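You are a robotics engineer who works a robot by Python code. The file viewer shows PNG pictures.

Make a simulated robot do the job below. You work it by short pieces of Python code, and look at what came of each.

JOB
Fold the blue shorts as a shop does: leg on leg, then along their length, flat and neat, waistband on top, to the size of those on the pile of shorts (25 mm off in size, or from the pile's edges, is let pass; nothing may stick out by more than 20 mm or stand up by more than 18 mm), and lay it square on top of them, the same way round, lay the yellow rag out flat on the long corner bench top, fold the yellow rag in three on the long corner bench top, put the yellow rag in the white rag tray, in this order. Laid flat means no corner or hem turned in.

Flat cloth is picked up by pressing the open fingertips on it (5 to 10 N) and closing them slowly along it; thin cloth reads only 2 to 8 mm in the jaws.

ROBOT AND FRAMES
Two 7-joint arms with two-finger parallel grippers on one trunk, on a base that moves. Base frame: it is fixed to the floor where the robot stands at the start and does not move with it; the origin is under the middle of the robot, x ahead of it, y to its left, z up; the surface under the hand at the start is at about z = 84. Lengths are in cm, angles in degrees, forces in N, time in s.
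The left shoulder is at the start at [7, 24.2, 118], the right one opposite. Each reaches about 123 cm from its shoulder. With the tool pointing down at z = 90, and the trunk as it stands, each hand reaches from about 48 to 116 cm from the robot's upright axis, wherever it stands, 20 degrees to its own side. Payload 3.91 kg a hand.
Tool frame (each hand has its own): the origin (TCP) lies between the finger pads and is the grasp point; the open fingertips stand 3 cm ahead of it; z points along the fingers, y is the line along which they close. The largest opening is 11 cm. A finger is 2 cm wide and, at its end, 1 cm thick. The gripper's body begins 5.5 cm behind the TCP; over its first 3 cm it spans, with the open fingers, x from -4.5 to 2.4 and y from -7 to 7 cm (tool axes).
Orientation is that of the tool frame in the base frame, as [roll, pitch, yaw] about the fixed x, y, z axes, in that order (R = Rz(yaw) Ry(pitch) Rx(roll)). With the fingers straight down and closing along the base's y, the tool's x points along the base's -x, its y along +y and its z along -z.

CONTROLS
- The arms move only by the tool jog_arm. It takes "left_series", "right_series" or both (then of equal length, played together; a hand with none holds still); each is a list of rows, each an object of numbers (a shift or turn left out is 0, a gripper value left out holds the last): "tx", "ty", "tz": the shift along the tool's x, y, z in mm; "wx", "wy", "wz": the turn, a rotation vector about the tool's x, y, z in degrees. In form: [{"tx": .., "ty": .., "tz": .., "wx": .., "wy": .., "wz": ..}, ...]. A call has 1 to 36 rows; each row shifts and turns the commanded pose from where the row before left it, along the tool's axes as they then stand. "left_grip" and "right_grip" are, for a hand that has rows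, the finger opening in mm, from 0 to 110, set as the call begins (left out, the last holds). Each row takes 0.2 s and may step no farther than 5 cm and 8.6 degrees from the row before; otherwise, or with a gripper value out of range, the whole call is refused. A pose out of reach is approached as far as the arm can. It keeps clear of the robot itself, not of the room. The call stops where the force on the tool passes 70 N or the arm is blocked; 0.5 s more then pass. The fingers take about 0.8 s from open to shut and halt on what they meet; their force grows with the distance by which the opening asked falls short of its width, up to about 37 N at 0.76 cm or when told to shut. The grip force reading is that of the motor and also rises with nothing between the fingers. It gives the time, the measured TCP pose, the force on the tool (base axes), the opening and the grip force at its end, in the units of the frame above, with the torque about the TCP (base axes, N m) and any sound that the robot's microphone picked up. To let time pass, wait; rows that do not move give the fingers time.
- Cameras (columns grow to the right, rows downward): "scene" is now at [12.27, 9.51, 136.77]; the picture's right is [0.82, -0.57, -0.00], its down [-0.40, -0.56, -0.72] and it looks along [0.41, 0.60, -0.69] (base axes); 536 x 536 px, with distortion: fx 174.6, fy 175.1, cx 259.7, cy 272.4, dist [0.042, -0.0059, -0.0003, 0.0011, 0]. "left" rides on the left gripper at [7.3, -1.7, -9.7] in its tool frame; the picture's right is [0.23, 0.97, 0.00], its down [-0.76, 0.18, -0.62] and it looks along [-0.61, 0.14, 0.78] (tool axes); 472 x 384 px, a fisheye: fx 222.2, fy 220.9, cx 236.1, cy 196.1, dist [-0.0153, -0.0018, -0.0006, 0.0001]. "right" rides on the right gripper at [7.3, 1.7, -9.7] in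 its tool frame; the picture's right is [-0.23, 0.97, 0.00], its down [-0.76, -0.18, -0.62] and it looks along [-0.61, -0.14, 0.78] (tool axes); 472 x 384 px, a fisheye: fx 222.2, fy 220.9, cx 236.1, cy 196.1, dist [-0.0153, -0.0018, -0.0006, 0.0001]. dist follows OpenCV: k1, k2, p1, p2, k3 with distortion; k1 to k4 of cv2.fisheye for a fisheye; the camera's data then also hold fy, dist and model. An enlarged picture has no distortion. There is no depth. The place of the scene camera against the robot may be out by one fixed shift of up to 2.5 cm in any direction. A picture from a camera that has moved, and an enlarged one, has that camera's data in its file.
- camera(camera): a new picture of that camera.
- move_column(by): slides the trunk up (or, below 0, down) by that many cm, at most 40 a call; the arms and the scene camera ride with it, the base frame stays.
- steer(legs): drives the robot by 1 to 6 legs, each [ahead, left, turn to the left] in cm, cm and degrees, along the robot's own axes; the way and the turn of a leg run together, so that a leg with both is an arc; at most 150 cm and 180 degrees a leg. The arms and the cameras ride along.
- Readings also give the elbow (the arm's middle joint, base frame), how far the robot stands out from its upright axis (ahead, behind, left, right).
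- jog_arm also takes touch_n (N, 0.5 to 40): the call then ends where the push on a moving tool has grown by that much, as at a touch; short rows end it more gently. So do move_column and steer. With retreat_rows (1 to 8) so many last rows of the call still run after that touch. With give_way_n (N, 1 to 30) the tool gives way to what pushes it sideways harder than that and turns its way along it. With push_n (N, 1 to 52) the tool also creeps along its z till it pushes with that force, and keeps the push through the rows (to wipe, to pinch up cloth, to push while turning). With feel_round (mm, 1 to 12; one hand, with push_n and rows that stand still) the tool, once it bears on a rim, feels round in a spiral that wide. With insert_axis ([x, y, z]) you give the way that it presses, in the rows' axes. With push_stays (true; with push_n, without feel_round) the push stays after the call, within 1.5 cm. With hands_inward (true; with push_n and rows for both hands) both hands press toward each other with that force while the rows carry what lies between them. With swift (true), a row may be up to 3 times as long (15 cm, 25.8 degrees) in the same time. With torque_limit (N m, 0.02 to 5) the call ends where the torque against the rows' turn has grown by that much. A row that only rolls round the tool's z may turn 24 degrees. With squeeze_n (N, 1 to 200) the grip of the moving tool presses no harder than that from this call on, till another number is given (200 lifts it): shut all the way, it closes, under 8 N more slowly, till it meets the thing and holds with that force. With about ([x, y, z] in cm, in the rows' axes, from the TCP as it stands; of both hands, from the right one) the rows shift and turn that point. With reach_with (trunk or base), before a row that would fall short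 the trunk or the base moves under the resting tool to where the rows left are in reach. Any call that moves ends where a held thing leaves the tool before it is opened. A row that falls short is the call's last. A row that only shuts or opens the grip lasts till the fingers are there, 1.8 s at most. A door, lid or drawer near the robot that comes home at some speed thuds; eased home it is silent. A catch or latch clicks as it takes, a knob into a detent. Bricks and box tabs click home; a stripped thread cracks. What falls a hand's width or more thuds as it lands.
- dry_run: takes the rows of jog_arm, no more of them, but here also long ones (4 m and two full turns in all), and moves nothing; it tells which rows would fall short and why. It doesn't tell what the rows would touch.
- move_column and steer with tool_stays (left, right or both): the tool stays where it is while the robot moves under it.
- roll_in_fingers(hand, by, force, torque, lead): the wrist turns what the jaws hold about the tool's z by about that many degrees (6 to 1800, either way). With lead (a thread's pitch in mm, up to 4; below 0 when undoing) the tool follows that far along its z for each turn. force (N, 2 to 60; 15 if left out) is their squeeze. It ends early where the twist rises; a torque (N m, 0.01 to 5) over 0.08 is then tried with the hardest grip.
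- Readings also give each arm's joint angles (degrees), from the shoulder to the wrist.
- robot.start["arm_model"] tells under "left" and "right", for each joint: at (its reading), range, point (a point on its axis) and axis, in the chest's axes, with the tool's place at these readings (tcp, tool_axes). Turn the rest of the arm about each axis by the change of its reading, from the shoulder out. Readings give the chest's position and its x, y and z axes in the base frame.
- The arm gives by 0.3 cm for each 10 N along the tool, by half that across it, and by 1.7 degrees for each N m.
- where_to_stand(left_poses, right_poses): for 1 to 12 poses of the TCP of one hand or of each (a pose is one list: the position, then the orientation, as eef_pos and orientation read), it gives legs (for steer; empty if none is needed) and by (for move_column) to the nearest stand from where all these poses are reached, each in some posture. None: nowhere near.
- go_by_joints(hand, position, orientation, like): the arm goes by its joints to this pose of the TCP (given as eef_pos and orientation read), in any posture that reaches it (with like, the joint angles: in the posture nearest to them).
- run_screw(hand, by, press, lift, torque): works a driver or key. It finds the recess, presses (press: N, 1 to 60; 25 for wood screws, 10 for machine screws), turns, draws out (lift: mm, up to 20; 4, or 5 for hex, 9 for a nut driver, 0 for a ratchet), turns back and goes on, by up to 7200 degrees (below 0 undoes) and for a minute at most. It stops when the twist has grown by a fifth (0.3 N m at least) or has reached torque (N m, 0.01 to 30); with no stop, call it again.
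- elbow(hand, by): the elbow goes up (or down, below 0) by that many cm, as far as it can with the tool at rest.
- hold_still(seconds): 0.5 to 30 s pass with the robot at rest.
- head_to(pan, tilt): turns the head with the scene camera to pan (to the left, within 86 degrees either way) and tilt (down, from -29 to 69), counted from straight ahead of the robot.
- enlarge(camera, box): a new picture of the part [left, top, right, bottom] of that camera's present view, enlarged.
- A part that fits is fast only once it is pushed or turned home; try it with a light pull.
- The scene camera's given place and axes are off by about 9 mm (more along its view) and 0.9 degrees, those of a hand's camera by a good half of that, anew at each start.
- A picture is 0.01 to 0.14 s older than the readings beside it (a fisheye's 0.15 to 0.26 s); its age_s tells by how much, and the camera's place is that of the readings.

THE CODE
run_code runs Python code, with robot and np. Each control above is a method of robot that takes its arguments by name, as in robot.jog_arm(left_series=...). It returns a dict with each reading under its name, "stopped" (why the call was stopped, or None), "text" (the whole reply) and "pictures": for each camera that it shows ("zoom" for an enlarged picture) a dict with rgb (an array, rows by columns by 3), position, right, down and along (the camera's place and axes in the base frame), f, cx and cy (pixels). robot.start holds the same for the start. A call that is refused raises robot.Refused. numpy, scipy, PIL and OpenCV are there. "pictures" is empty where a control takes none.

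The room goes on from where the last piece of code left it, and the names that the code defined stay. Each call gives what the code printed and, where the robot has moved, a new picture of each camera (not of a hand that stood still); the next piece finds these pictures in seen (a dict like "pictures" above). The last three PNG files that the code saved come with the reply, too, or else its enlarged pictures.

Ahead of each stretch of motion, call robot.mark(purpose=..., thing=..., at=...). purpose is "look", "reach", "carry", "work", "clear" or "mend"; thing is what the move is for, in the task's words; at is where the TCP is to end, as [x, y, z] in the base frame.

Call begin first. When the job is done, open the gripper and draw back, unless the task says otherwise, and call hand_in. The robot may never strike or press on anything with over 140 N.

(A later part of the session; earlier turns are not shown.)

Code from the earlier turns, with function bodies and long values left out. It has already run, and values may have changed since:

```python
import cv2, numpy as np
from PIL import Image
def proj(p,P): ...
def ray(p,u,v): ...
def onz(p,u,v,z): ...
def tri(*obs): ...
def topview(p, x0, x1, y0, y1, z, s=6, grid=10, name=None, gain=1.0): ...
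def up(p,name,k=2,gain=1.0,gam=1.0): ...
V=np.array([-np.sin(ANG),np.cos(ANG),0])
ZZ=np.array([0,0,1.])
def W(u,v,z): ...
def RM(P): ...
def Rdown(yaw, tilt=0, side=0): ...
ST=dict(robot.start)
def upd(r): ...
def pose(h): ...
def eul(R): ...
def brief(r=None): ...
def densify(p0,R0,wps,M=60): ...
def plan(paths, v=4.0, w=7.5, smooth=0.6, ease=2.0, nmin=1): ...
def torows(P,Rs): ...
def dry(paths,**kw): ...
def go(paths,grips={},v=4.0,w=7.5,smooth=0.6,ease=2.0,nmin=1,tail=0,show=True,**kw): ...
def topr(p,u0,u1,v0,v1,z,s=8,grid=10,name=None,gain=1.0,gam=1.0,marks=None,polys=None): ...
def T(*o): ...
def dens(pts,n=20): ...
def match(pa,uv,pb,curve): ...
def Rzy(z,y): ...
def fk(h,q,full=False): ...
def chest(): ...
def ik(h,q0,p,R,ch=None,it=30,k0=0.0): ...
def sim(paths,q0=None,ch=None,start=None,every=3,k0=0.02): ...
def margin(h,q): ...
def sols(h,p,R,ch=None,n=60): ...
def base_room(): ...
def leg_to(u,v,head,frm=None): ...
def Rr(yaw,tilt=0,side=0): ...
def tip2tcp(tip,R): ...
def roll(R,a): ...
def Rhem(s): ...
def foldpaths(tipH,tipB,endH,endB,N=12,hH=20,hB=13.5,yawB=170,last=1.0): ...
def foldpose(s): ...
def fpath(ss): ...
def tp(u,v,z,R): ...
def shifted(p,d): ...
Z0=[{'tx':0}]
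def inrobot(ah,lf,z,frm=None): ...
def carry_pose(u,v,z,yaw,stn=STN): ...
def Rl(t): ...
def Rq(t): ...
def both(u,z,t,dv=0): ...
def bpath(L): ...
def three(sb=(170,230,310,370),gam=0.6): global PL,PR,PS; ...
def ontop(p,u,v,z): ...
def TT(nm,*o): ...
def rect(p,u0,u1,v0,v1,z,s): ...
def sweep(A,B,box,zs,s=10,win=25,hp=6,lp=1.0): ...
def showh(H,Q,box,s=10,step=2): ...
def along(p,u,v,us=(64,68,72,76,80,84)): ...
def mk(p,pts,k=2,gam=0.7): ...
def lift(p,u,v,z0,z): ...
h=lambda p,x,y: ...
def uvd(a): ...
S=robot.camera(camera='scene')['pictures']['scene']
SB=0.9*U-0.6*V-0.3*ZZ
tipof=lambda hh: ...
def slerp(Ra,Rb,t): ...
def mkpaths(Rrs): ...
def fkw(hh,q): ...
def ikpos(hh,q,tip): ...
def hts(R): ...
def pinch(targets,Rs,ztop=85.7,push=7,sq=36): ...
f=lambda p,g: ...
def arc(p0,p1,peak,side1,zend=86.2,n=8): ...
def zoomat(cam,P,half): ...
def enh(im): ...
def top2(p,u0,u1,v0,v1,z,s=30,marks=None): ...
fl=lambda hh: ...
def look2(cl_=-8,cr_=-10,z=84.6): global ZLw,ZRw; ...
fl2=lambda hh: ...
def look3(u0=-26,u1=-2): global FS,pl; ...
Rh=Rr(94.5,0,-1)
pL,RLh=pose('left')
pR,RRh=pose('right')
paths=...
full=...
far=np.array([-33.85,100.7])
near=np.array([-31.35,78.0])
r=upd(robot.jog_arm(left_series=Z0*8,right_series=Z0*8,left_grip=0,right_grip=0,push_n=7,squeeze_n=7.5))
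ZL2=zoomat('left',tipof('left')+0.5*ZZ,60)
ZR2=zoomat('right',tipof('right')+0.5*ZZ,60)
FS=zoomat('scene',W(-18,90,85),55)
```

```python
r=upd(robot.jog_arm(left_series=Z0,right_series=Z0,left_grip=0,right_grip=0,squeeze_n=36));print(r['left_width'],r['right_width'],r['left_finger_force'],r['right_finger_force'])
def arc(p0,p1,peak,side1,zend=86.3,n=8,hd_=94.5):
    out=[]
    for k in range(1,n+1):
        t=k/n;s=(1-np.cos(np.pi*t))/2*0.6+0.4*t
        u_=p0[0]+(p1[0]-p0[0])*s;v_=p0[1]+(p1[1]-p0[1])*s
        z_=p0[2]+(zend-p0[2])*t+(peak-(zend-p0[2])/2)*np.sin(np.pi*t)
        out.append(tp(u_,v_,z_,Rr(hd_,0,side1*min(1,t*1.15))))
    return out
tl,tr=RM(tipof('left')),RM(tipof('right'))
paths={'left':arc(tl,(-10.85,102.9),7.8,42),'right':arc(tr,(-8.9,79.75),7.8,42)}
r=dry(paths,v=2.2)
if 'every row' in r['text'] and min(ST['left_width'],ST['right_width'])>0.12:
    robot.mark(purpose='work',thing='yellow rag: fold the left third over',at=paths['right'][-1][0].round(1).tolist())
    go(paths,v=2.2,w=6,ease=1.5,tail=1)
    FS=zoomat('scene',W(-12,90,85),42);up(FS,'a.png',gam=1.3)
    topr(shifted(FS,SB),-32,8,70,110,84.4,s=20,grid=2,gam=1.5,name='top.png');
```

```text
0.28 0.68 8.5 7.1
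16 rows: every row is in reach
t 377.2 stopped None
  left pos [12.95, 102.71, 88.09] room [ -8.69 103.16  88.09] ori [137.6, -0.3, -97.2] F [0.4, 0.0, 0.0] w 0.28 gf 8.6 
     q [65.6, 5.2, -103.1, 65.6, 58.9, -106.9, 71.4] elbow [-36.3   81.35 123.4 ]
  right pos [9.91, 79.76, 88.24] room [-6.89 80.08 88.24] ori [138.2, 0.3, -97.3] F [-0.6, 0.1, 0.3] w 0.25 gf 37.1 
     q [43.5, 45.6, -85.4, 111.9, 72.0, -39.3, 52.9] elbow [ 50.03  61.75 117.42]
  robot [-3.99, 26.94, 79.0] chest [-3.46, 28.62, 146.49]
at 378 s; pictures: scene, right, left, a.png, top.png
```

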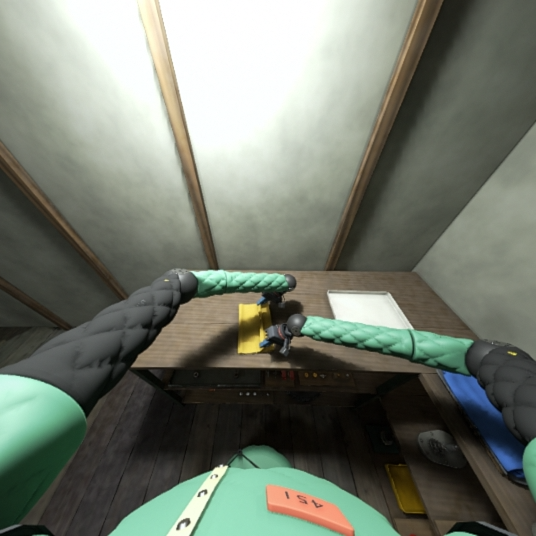

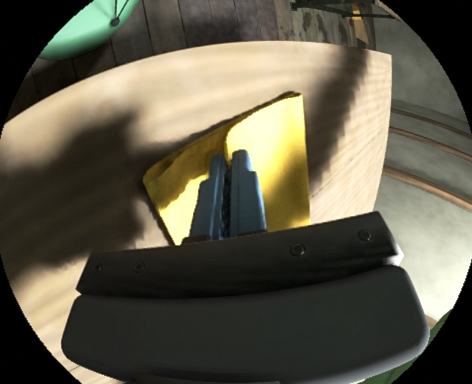

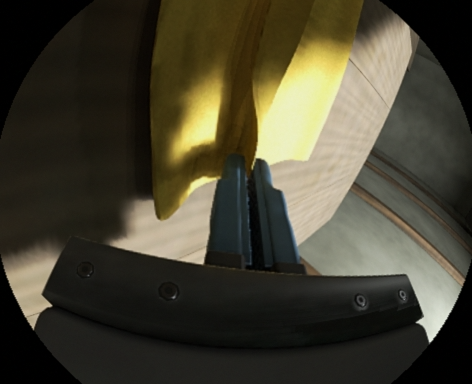

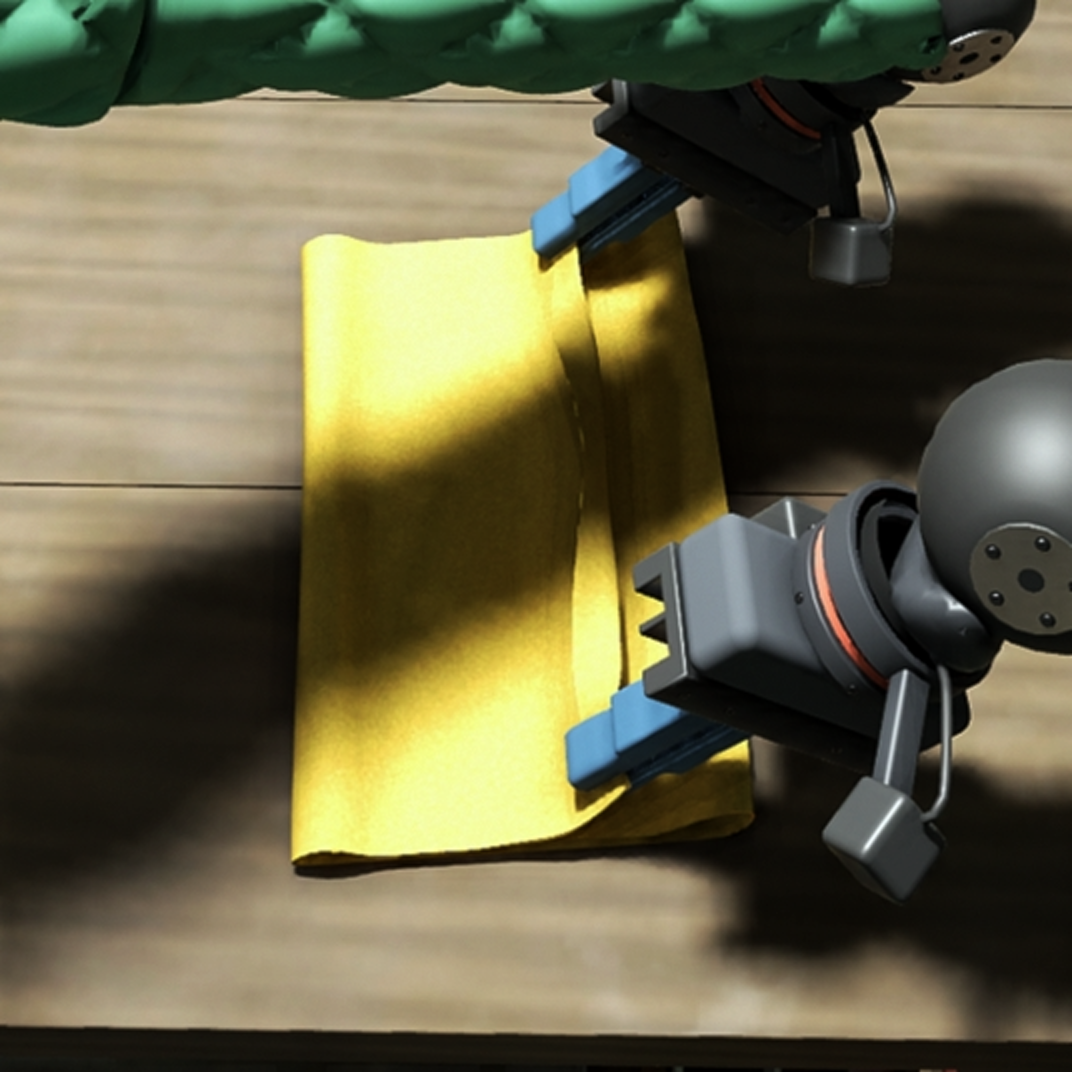

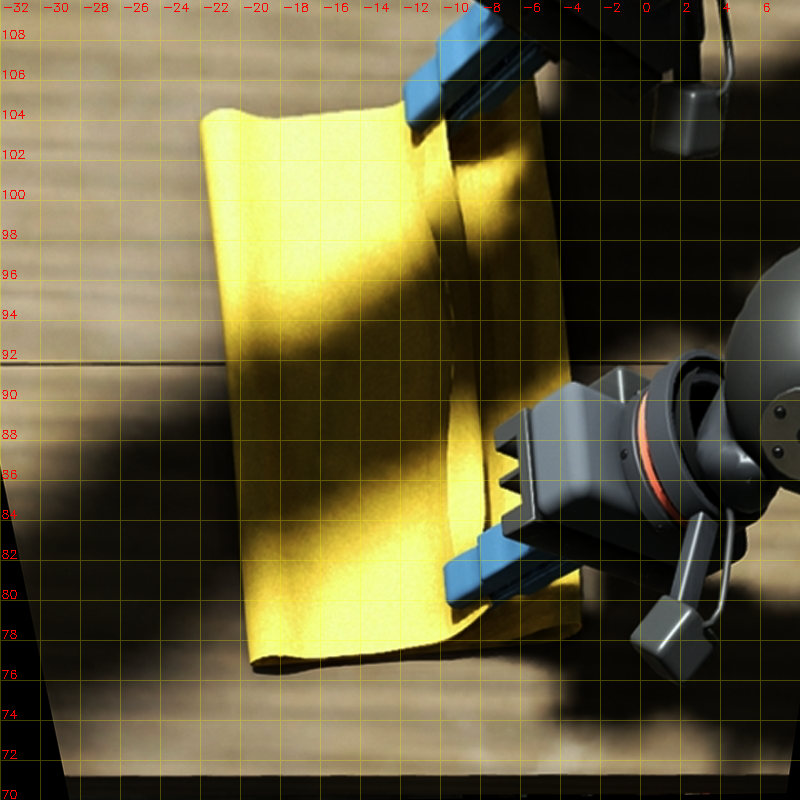

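```python
pL,RLh=pose('left');pR,RRh=pose('right')
robot.mark(purpose='clear',thing='yellow rag',at=(pR+W(8,0.6,7)).round(1).tolist())
upd(robot.jog_arm(left_series=Z0*2,right_series=Z0*2,left_grip=20,right_grip=20))
tl,tr=RM(tipof('left')),RM(tipof('right'))
def out(t): return [tp(t[0]+2.5,t[1]+0.2,t[2]+0.7,Rr(94.5,0,42)),tp(t[0]+6,t[1]+0.5,t[2]+1.4,Rr(94.5,0,36)),tp(t[0]+9,t[1]+0.7,t[2]+6,Rr(94.5,0,20))]
go({'left':out(tl),'right':out(tr)},v=1.8,ease=1,tail=3)
FS=zoomat('scene',W(-12,90,85),42);up(FS,'a.png',gam=1.3)
topr(shifted(FS,SB),-32,8,70,110,84.4,s=20,grid=2,gam=1.5,name='top.png');
```

```text
t 380.7 stopped None
  left pos [20.45, 101.54, 94.59] room [ -1.11 103.57  94.59] ori [160.0, 0.2, -97.7] F [0.7, -0.1, -1.2] w 2.0 gf 0.0 
     q [66.3, 8.0, -92.6, 74.6, 62.1, -97.1, 73.0] elbow [-38.76  81.76 124.89]
  right pos [17.62, 78.48, 94.95] room [ 0.92 80.43 94.95] ori [159.9, -0.2, -97.8] F [0.0, -0.5, -0.7] w 2.05 gf 0.0 
     q [52.3, 50.4, -87.2, 121.1, 62.9, -61.6, 67.3] elbow [ 53.26  63.8  124.05]
  robot [-3.99, 26.94, 79.1] chest [-3.42, 28.63, 146.53]
at 381 s; pictures: scene, right, left, a.png, top.png
```

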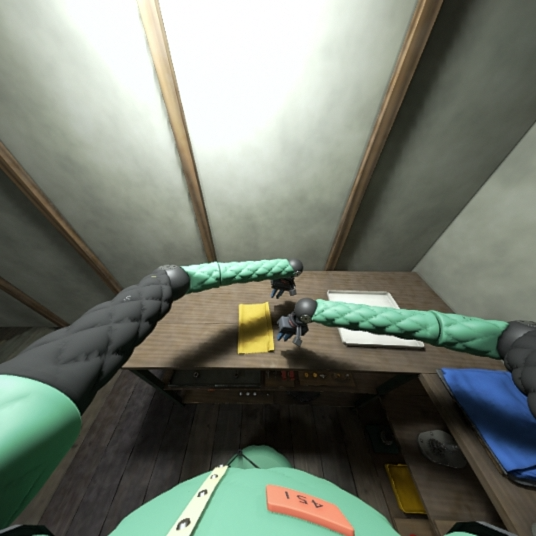

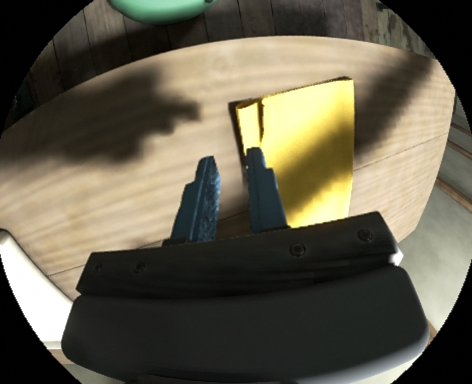

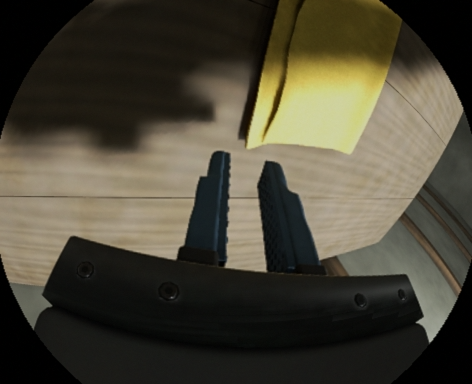

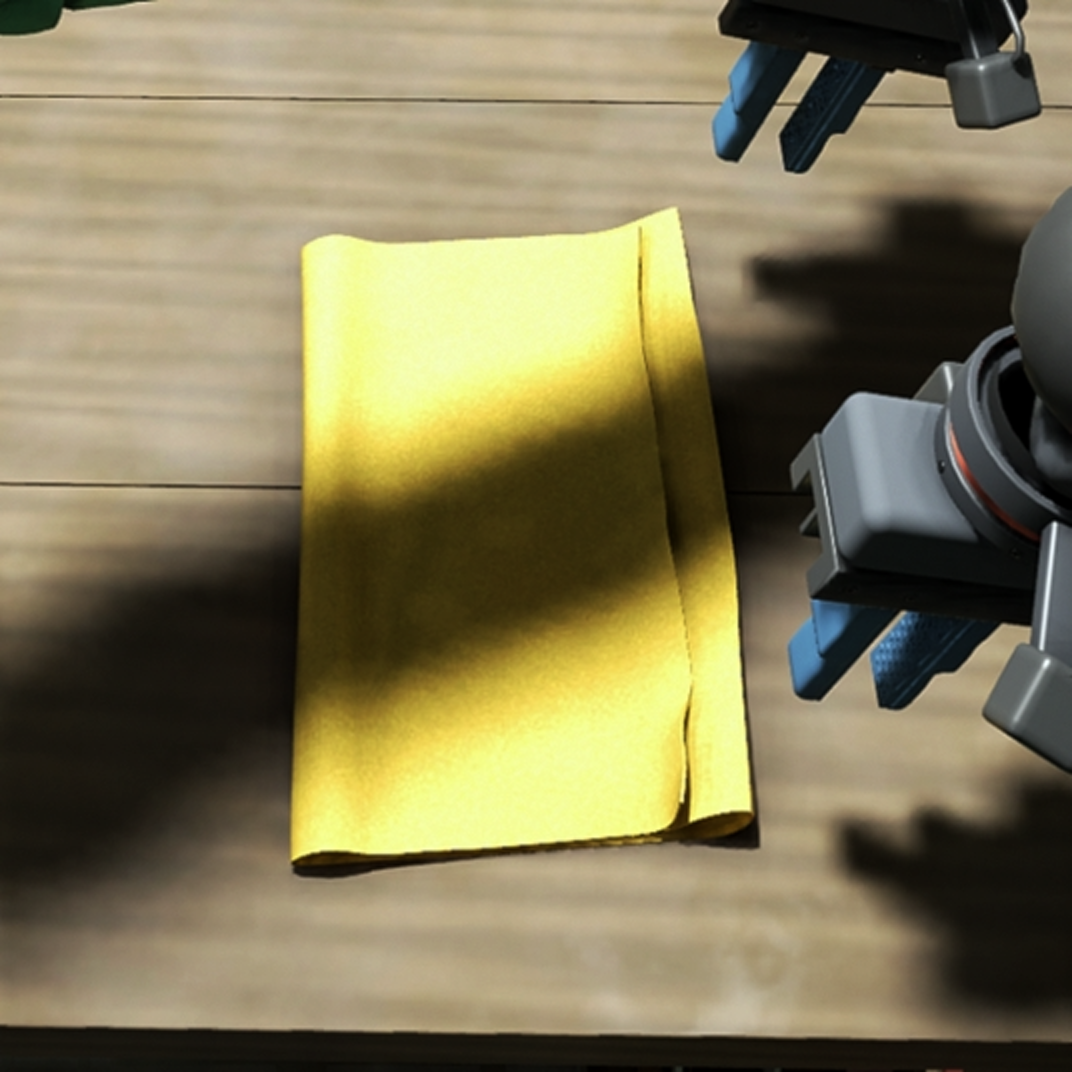

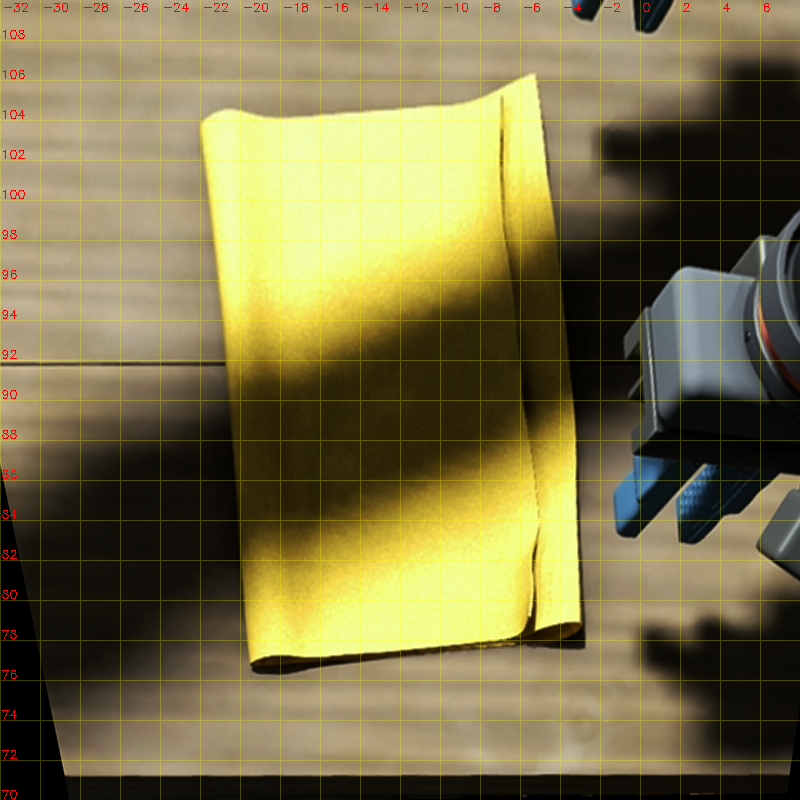

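```python
FOLD=FS
ZR=zoomat('right',W(-6,80,85),45);ZS=zoomat('scene',W(-6,80,85),14);ZL=zoomat('left',W(-8,102,85),60)
Image.fromarray(np.hstack([cv2.resize(f(z,1.3),(600,600),interpolation=cv2.INTER_CUBIC) for z in (ZR,ZS,ZL)])).save('ab.png')
for n in ['FLAT_S','S4','S5','S6','S7','S9']:
    print(n,RM(globals()[n]['position']))
TS=zoomat('scene',W(48,98,85),60);up(TS,'a.png',gam=1.5)
topr(shifted(RS_tray:=S,SB),24,74,74,122,87,s=16,grid=2,gam=2,name='top.png');
```

```text
FLAT_S [ -7.87  43.73 165.48]
S4 [ -7.61  43.14 165.55]
S5 [ -7.87  43.73 165.48]
S6 [ 17.41   5.81 167.05]
S7 [ -7.87  43.73 165.48]
S9 [ -7.21  43.11 165.35]
at 381 s; pictures: ab.png, a.png, top.png
```

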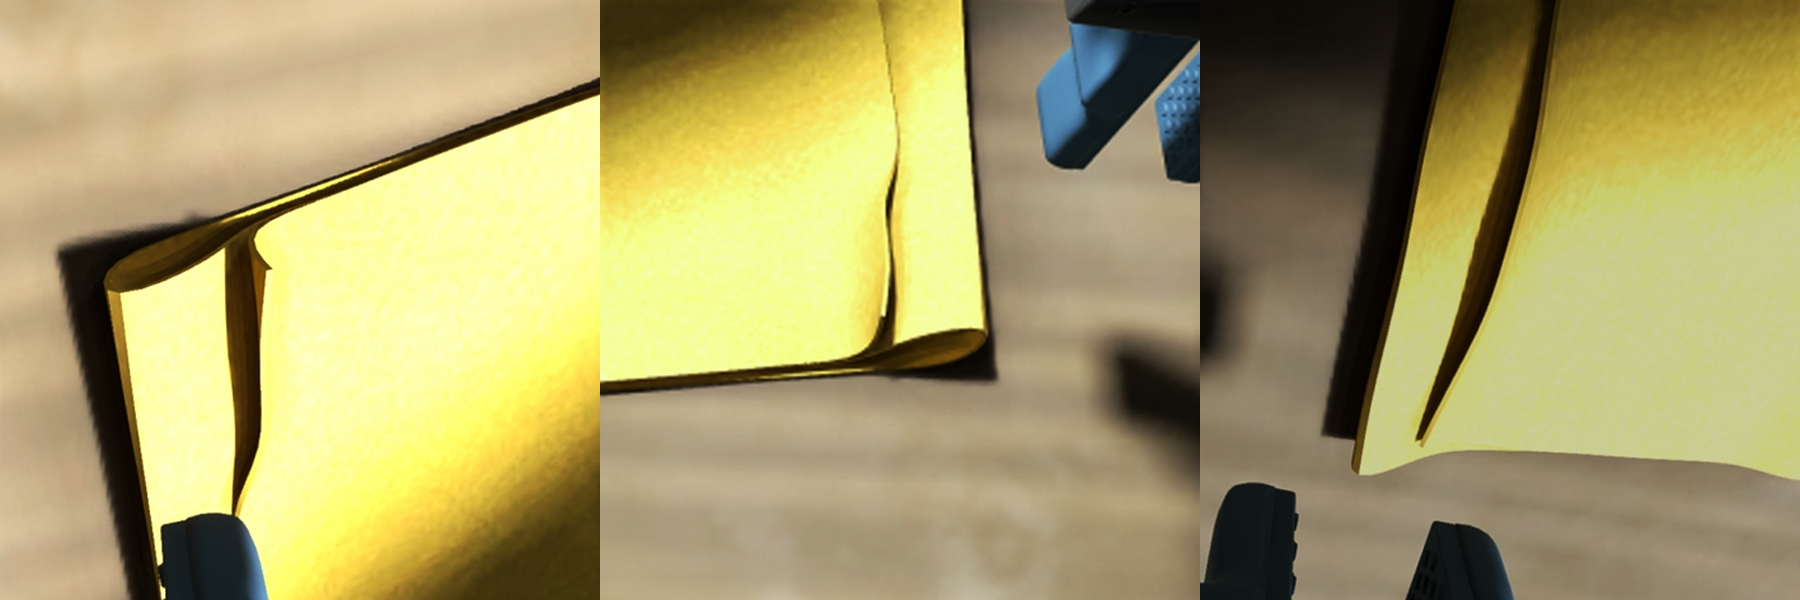

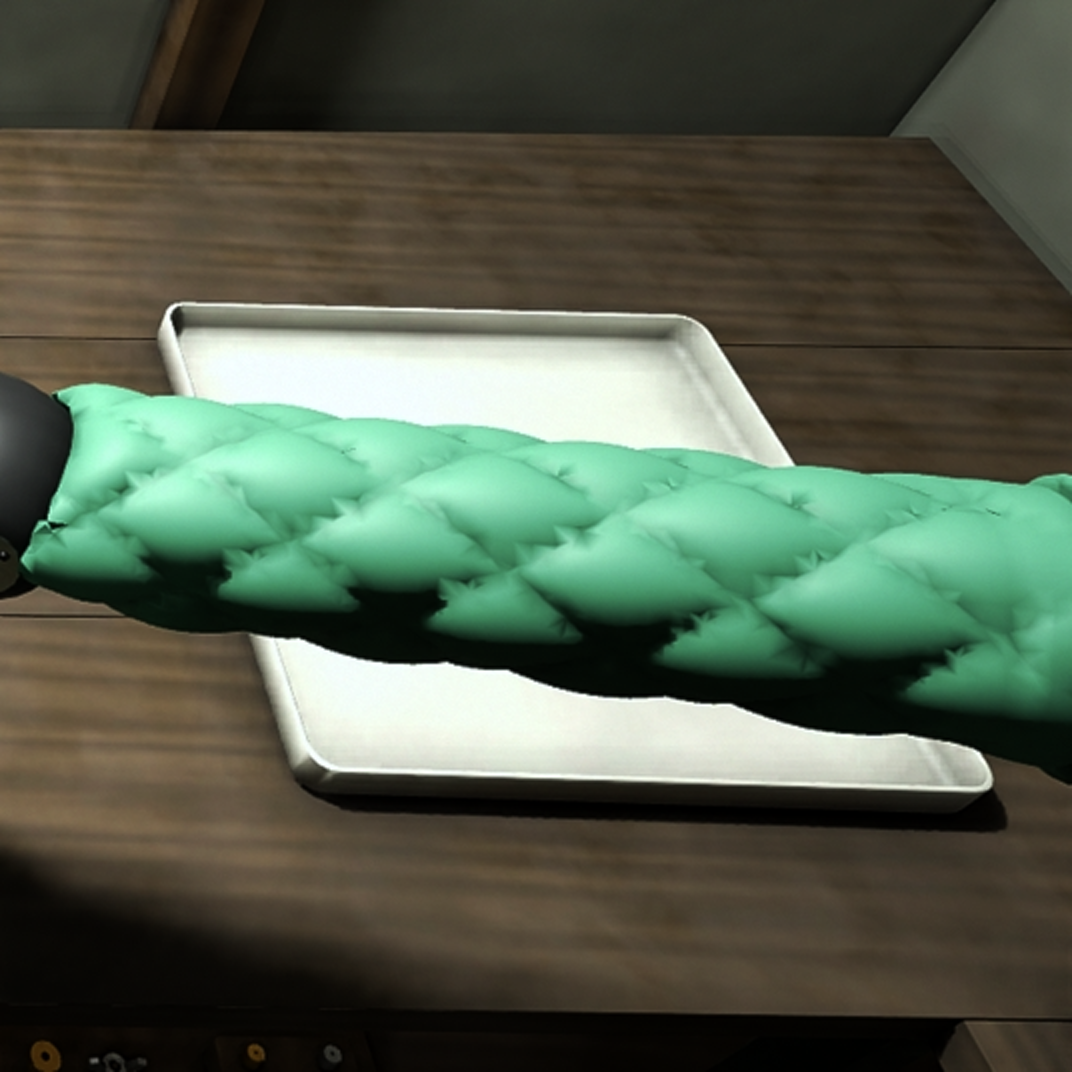

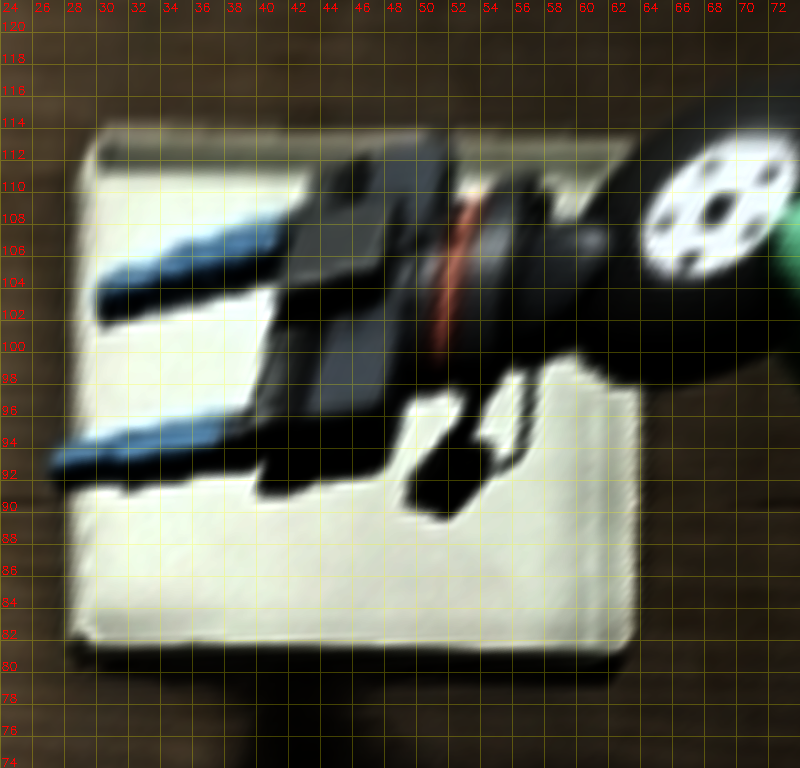

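```python
Rh=Rr(94.8,0,-0.7)
near=np.array([-7.55,80.1]);far=np.array([-9.5,102.6])
paths={'left':[tp(-6.5,103,91,Rr(94.6,0,7)),tp(far[0],far[1],88,Rh)],'right':[tp(-4.5,80.3,91,Rr(94.6,0,7)),tp(near[0],near[1],88,Rh)]}
robot.mark(purpose='reach',thing='folded yellow rag',at=tp(near[0],near[1],84.4,Rh)[0].round(1).tolist())
go(paths,grips={'left':64,'right':64},v=2.5,w=5,ease=1.2,tail=2)
ZL=zoomat('left',W(far[0],far[1],84.4),110);ZR=zoomat('right',W(near[0],near[1],84.4),110)
Image.fromarray(np.hstack([top2(ZL,-17,-1,95,109,84.8,s=40,marks=fl2('left')),top2(ZR,-15,1,73,87,84.8,s=40,marks=fl2('right'))])).save('ab.png')
```

```text
t 382.6 stopped None
  left pos [12.39, 102.25, 91.12] room [ -9.14 102.59  91.12] ori [-179.5, -0.4, -97.3] F [0.3, 0.0, 0.7] w 6.42 gf 0.1 
     q [60.3, 22.0, -86.7, 85.1, 63.0, -79.3, 68.3] elbow [-51.83  76.73 121.23]
  right pos [9.48, 79.89, 90.97] room [-7.34 80.12 90.97] ori [-179.1, -0.1, -96.6] F [0.1, 0.3, 0.5] w 6.38 gf 0.0 
     q [55.6, 34.1, -94.0, 114.7, 53.4, -82.5, 80.2] elbow [ 40.82  72.27 119.82]
  robot [-4.0, 26.94, 79.1] chest [-3.71, 28.61, 146.47]
at 383 s; pictures: scene, right, left, ab.png
```

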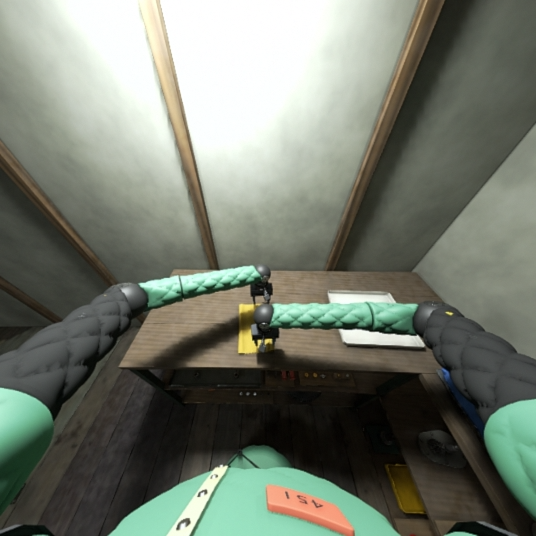

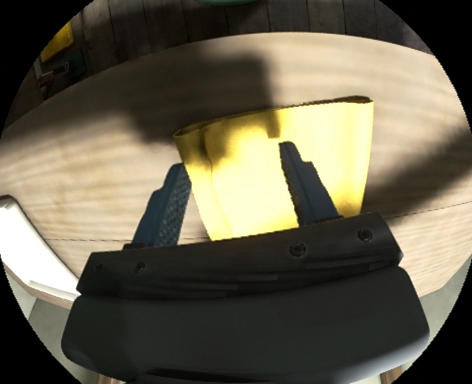

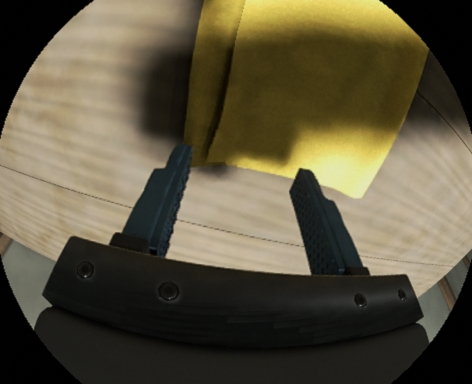

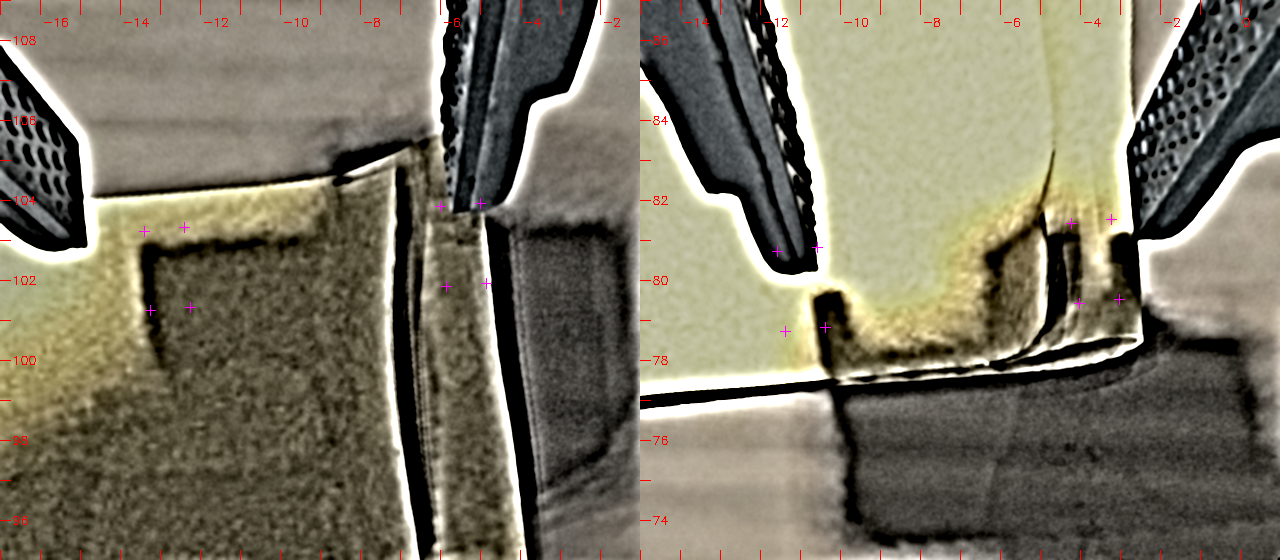

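```python
far=np.array([-9.75,102.3]);near=np.array([-7.45,80.0])
go({'left':[tp(far[0],far[1],85.9,Rh)],'right':[tp(near[0],near[1],85.9,Rh)]},v=1.4,ease=0.7,show=False)
r=go({'left':[tp(far[0],far[1],83.4,Rh)],'right':[tp(near[0],near[1],83.4,Rh)]},v=0.45,ease=0,touch_n=4,show=False);print(r['stopped'],r['t'])
r=upd(robot.jog_arm(left_series=Z0*2,right_series=Z0*2,push_n=6.5));print(r['t'],r['left_ft_force'],r['right_ft_force'],r['left_ft_torque'],r['right_ft_torque'],RM(tipof('left')),RM(tipof('right')))
r=upd(robot.jog_arm(left_series=Z0*6,right_series=Z0*6,left_grip=0,right_grip=0,push_n=6.5,squeeze_n=7.8));brief(r)
ZL2=zoomat('left',tipof('left')+0.5*ZZ,80);ZR2=zoomat('right',tipof('right')+0.5*ZZ,60)
Image.fromarray(cv2.resize(np.hstack([f(ZL2,0.7),f(ZR2,0.8)]),None,fx=1.4,fy=1.4,interpolation=cv2.INTER_CUBIC)).save('ab.png')
FS=zoomat('scene',W(-10,80,85),18);up(FS,'a.png',gam=0.8)
```

```text
stopped in row 5 (left hand): the force on the tool changed by as much as was asked; the commanded pose now lies on the row's line, as far along as the tool got 385.3
385.9 [0.7, 1.6, 4.6] [-1.2, -0.3, 3.2] [0.06, 0.15, -0.01] [0.01, 0.16, 0.02] [ -9.76 102.28  84.33] [-7.61 80.02 84.37]
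t 392.1 stopped None
  left pos [11.81, 102.03, 87.35] room [ -9.66 102.26  87.35] ori [-179.3, 0.3, -96.9] F [-1.3, -0.3, 7.3] w 0.34 gf 9.0 
     q [57.7, 21.7, -86.8, 82.8, 60.6, -76.8, 67.5] elbow [-51.25  75.88 119.28]
  right pos [9.18, 79.9, 87.32] room [-7.63 80.06 87.32] ori [-179.4, -0.3, -97.3] F [0.3, -0.5, 6.9] w 0.43 gf 8.0 
     q [53.3, 33.3, -94.7, 111.5, 51.4, -80.1, 79.6] elbow [ 40.26  71.28 118.08]
  robot [-4.0, 26.94, 79.1] chest [-3.78, 28.52, 146.48]
at 392 s; pictures: scene, right, left, ab.png, a.png
```

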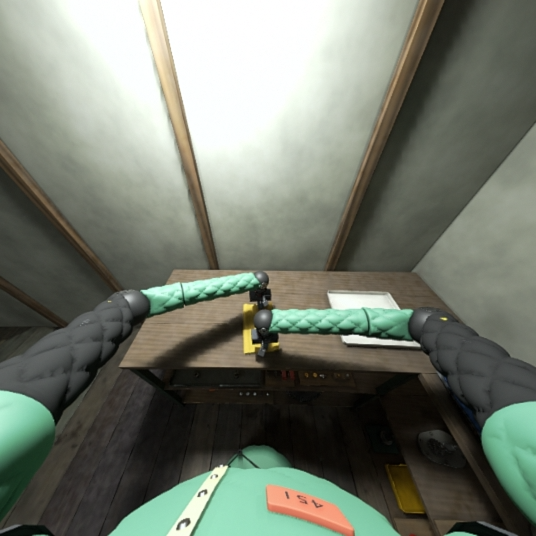

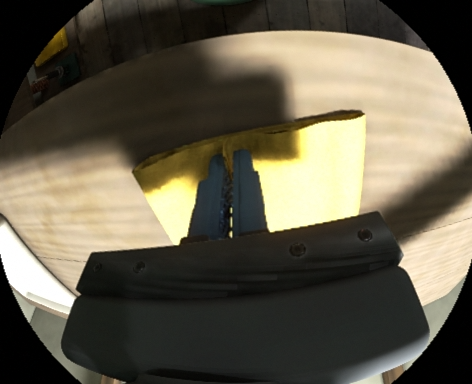

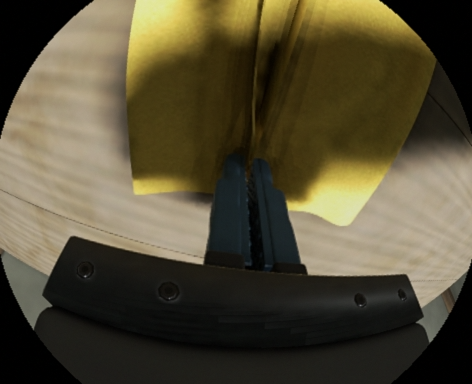

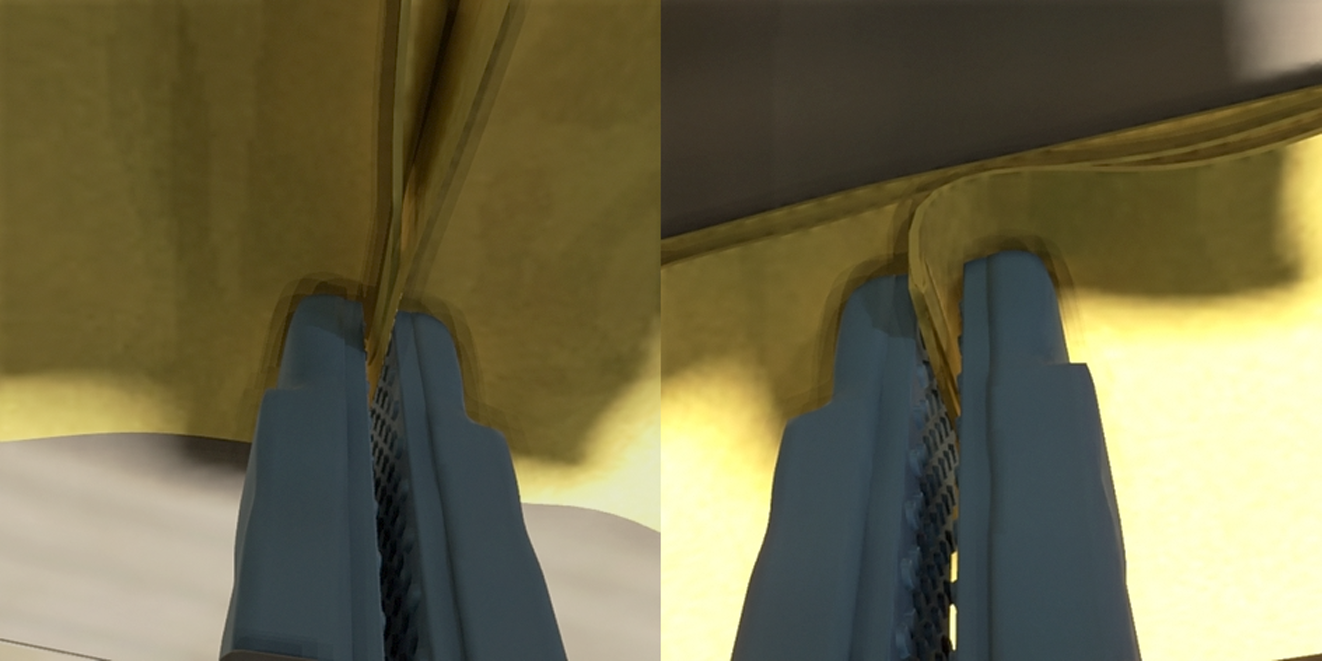

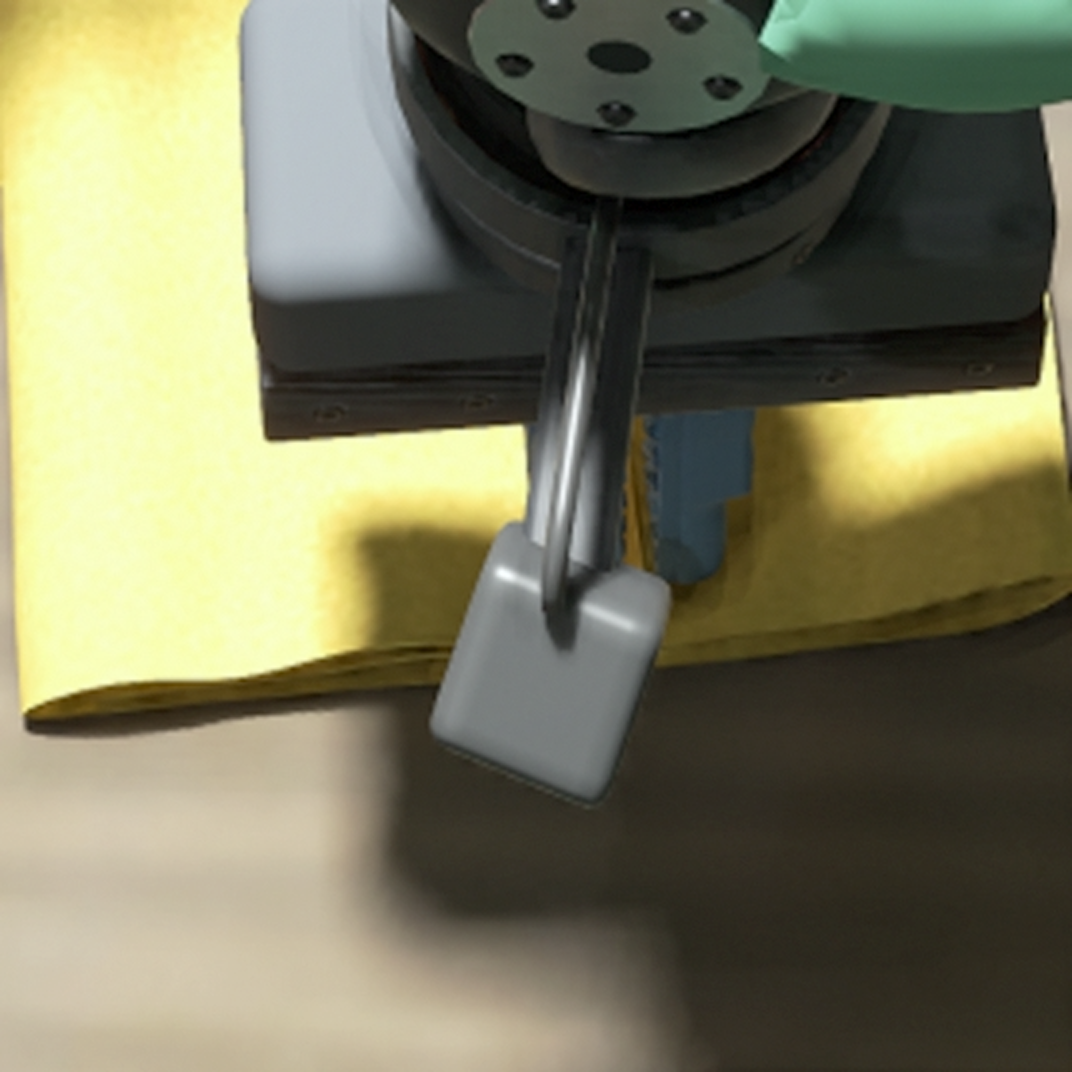

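```python
ZR3=zoomat('right',tipof('right')+1.2*ZZ-1.3*V,30);up(ZR3,'a.png',gam=0.6)
ZL3=zoomat('left',W(-9,96,86),90);up(ZL3,'b.png',gam=0.7)
```

```text
at 392 s; pictures: a.png, b.png
```

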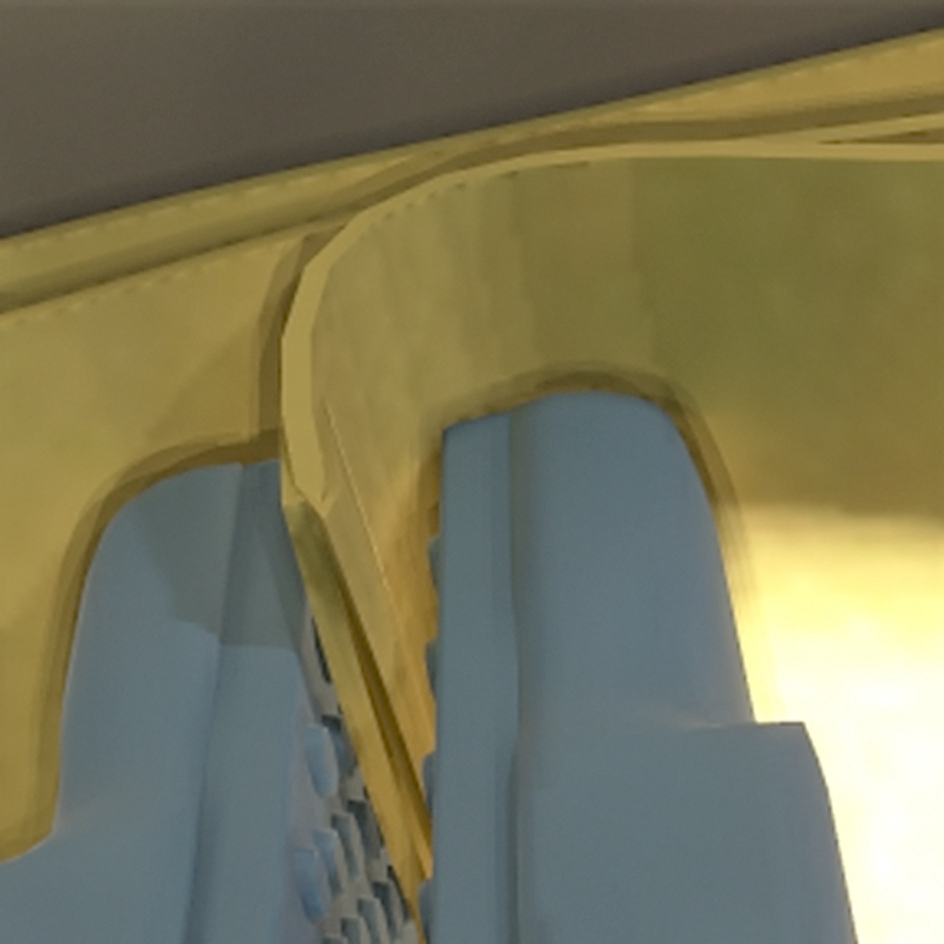

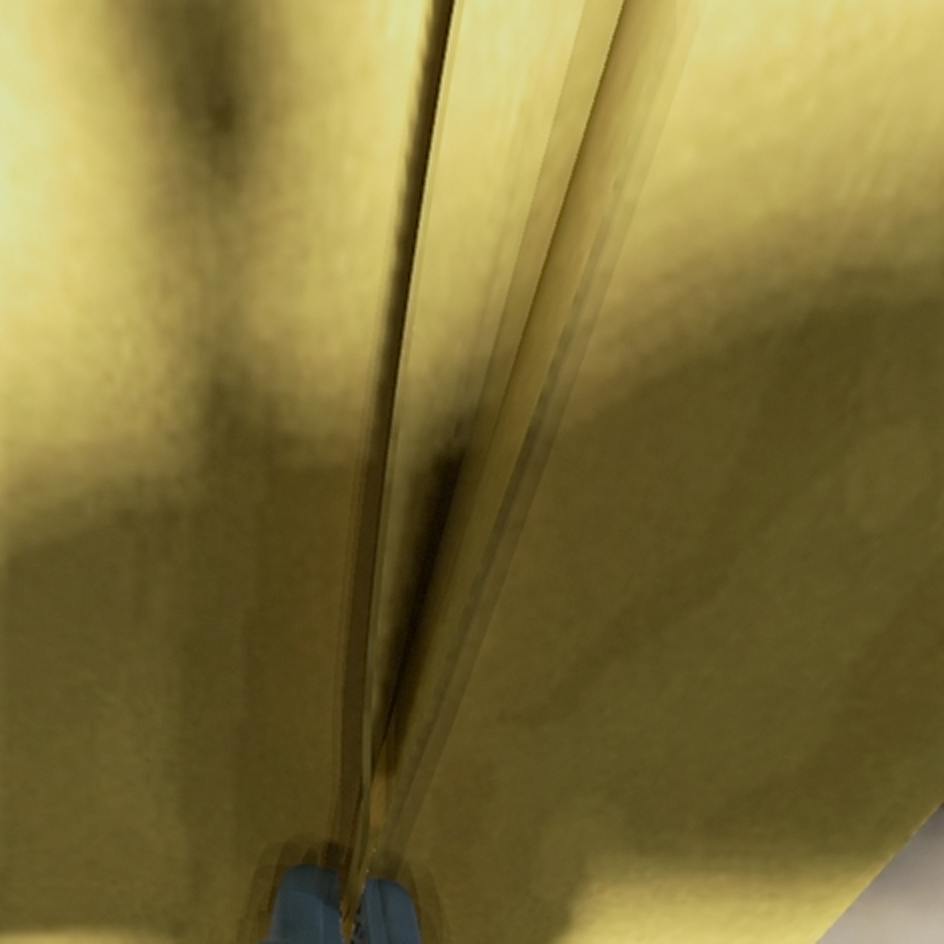

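```python
robot.mark(purpose='mend',thing='yellow rag: lay the top hem back',at=(pose('right')[0]+W(2,0,2)).round(1).tolist())
tl,tr=RM(tipof('left')),RM(tipof('right'))
Rk=Rr(94.8,0,-14)
go({'left':[tp(tl[0],tl[1],85.6,Rr(94.8,0,-6))],'right':[tp(tr[0],tr[1],85.6,Rr(94.8,0,-6))]},v=1.2,ease=0,show=False)
go({'left':[tp(tl[0]+0.8,tl[1],86.3,Rk)],'right':[tp(tr[0]+0.8,tr[1],86.3,Rk)]},grips={'left':62,'right':62},v=0.6,w=4,ease=0,tail=2)
def look4():
    global ZL2,ZR2,FS
    ZL2=zoomat('left',tipof('left')+W(0,-2,-1),110);ZR2=zoomat('right',tipof('right')+W(0,-1,-1),100)
    Image.fromarray(cv2.resize(np.hstack([f(ZL2,0.9),f(ZR2,1.0)]),None,fx=1.4,fy=1.4,interpolation=cv2.INTER_CUBIC)).save('ab.png')
    FS=zoomat('scene',W(-8,80,85),20);up(FS,'a.png',gam=0.9)
look4()
```

```text
t 394.9 stopped None
  left pos [11.8, 101.93, 89.29] room [ -9.65 102.16  89.29] ori [-165.6, -0.1, -97.1] F [-0.4, -0.4, 0.3] w 6.19 gf 0.1 
     q [54.6, 25.8, -81.2, 86.7, 64.8, -68.1, 63.1] elbow [-55.33  73.28 118.08]
  right pos [9.24, 79.73, 89.15] room [-7.54 79.91 89.15] ori [-165.9, -0.1, -97.1] F [-0.1, -1.3, 0.0] w 6.25 gf 0.1 
     q [56.2, 28.9, -97.3, 111.1, 51.4, -94.1, 83.9] elbow [ 36.37  74.1  118.94]
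  robot [-3.99, 26.94, 79.0] chest [-3.75, 28.63, 146.58]
at 395 s; pictures: scene, right, left, ab.png, a.png
```

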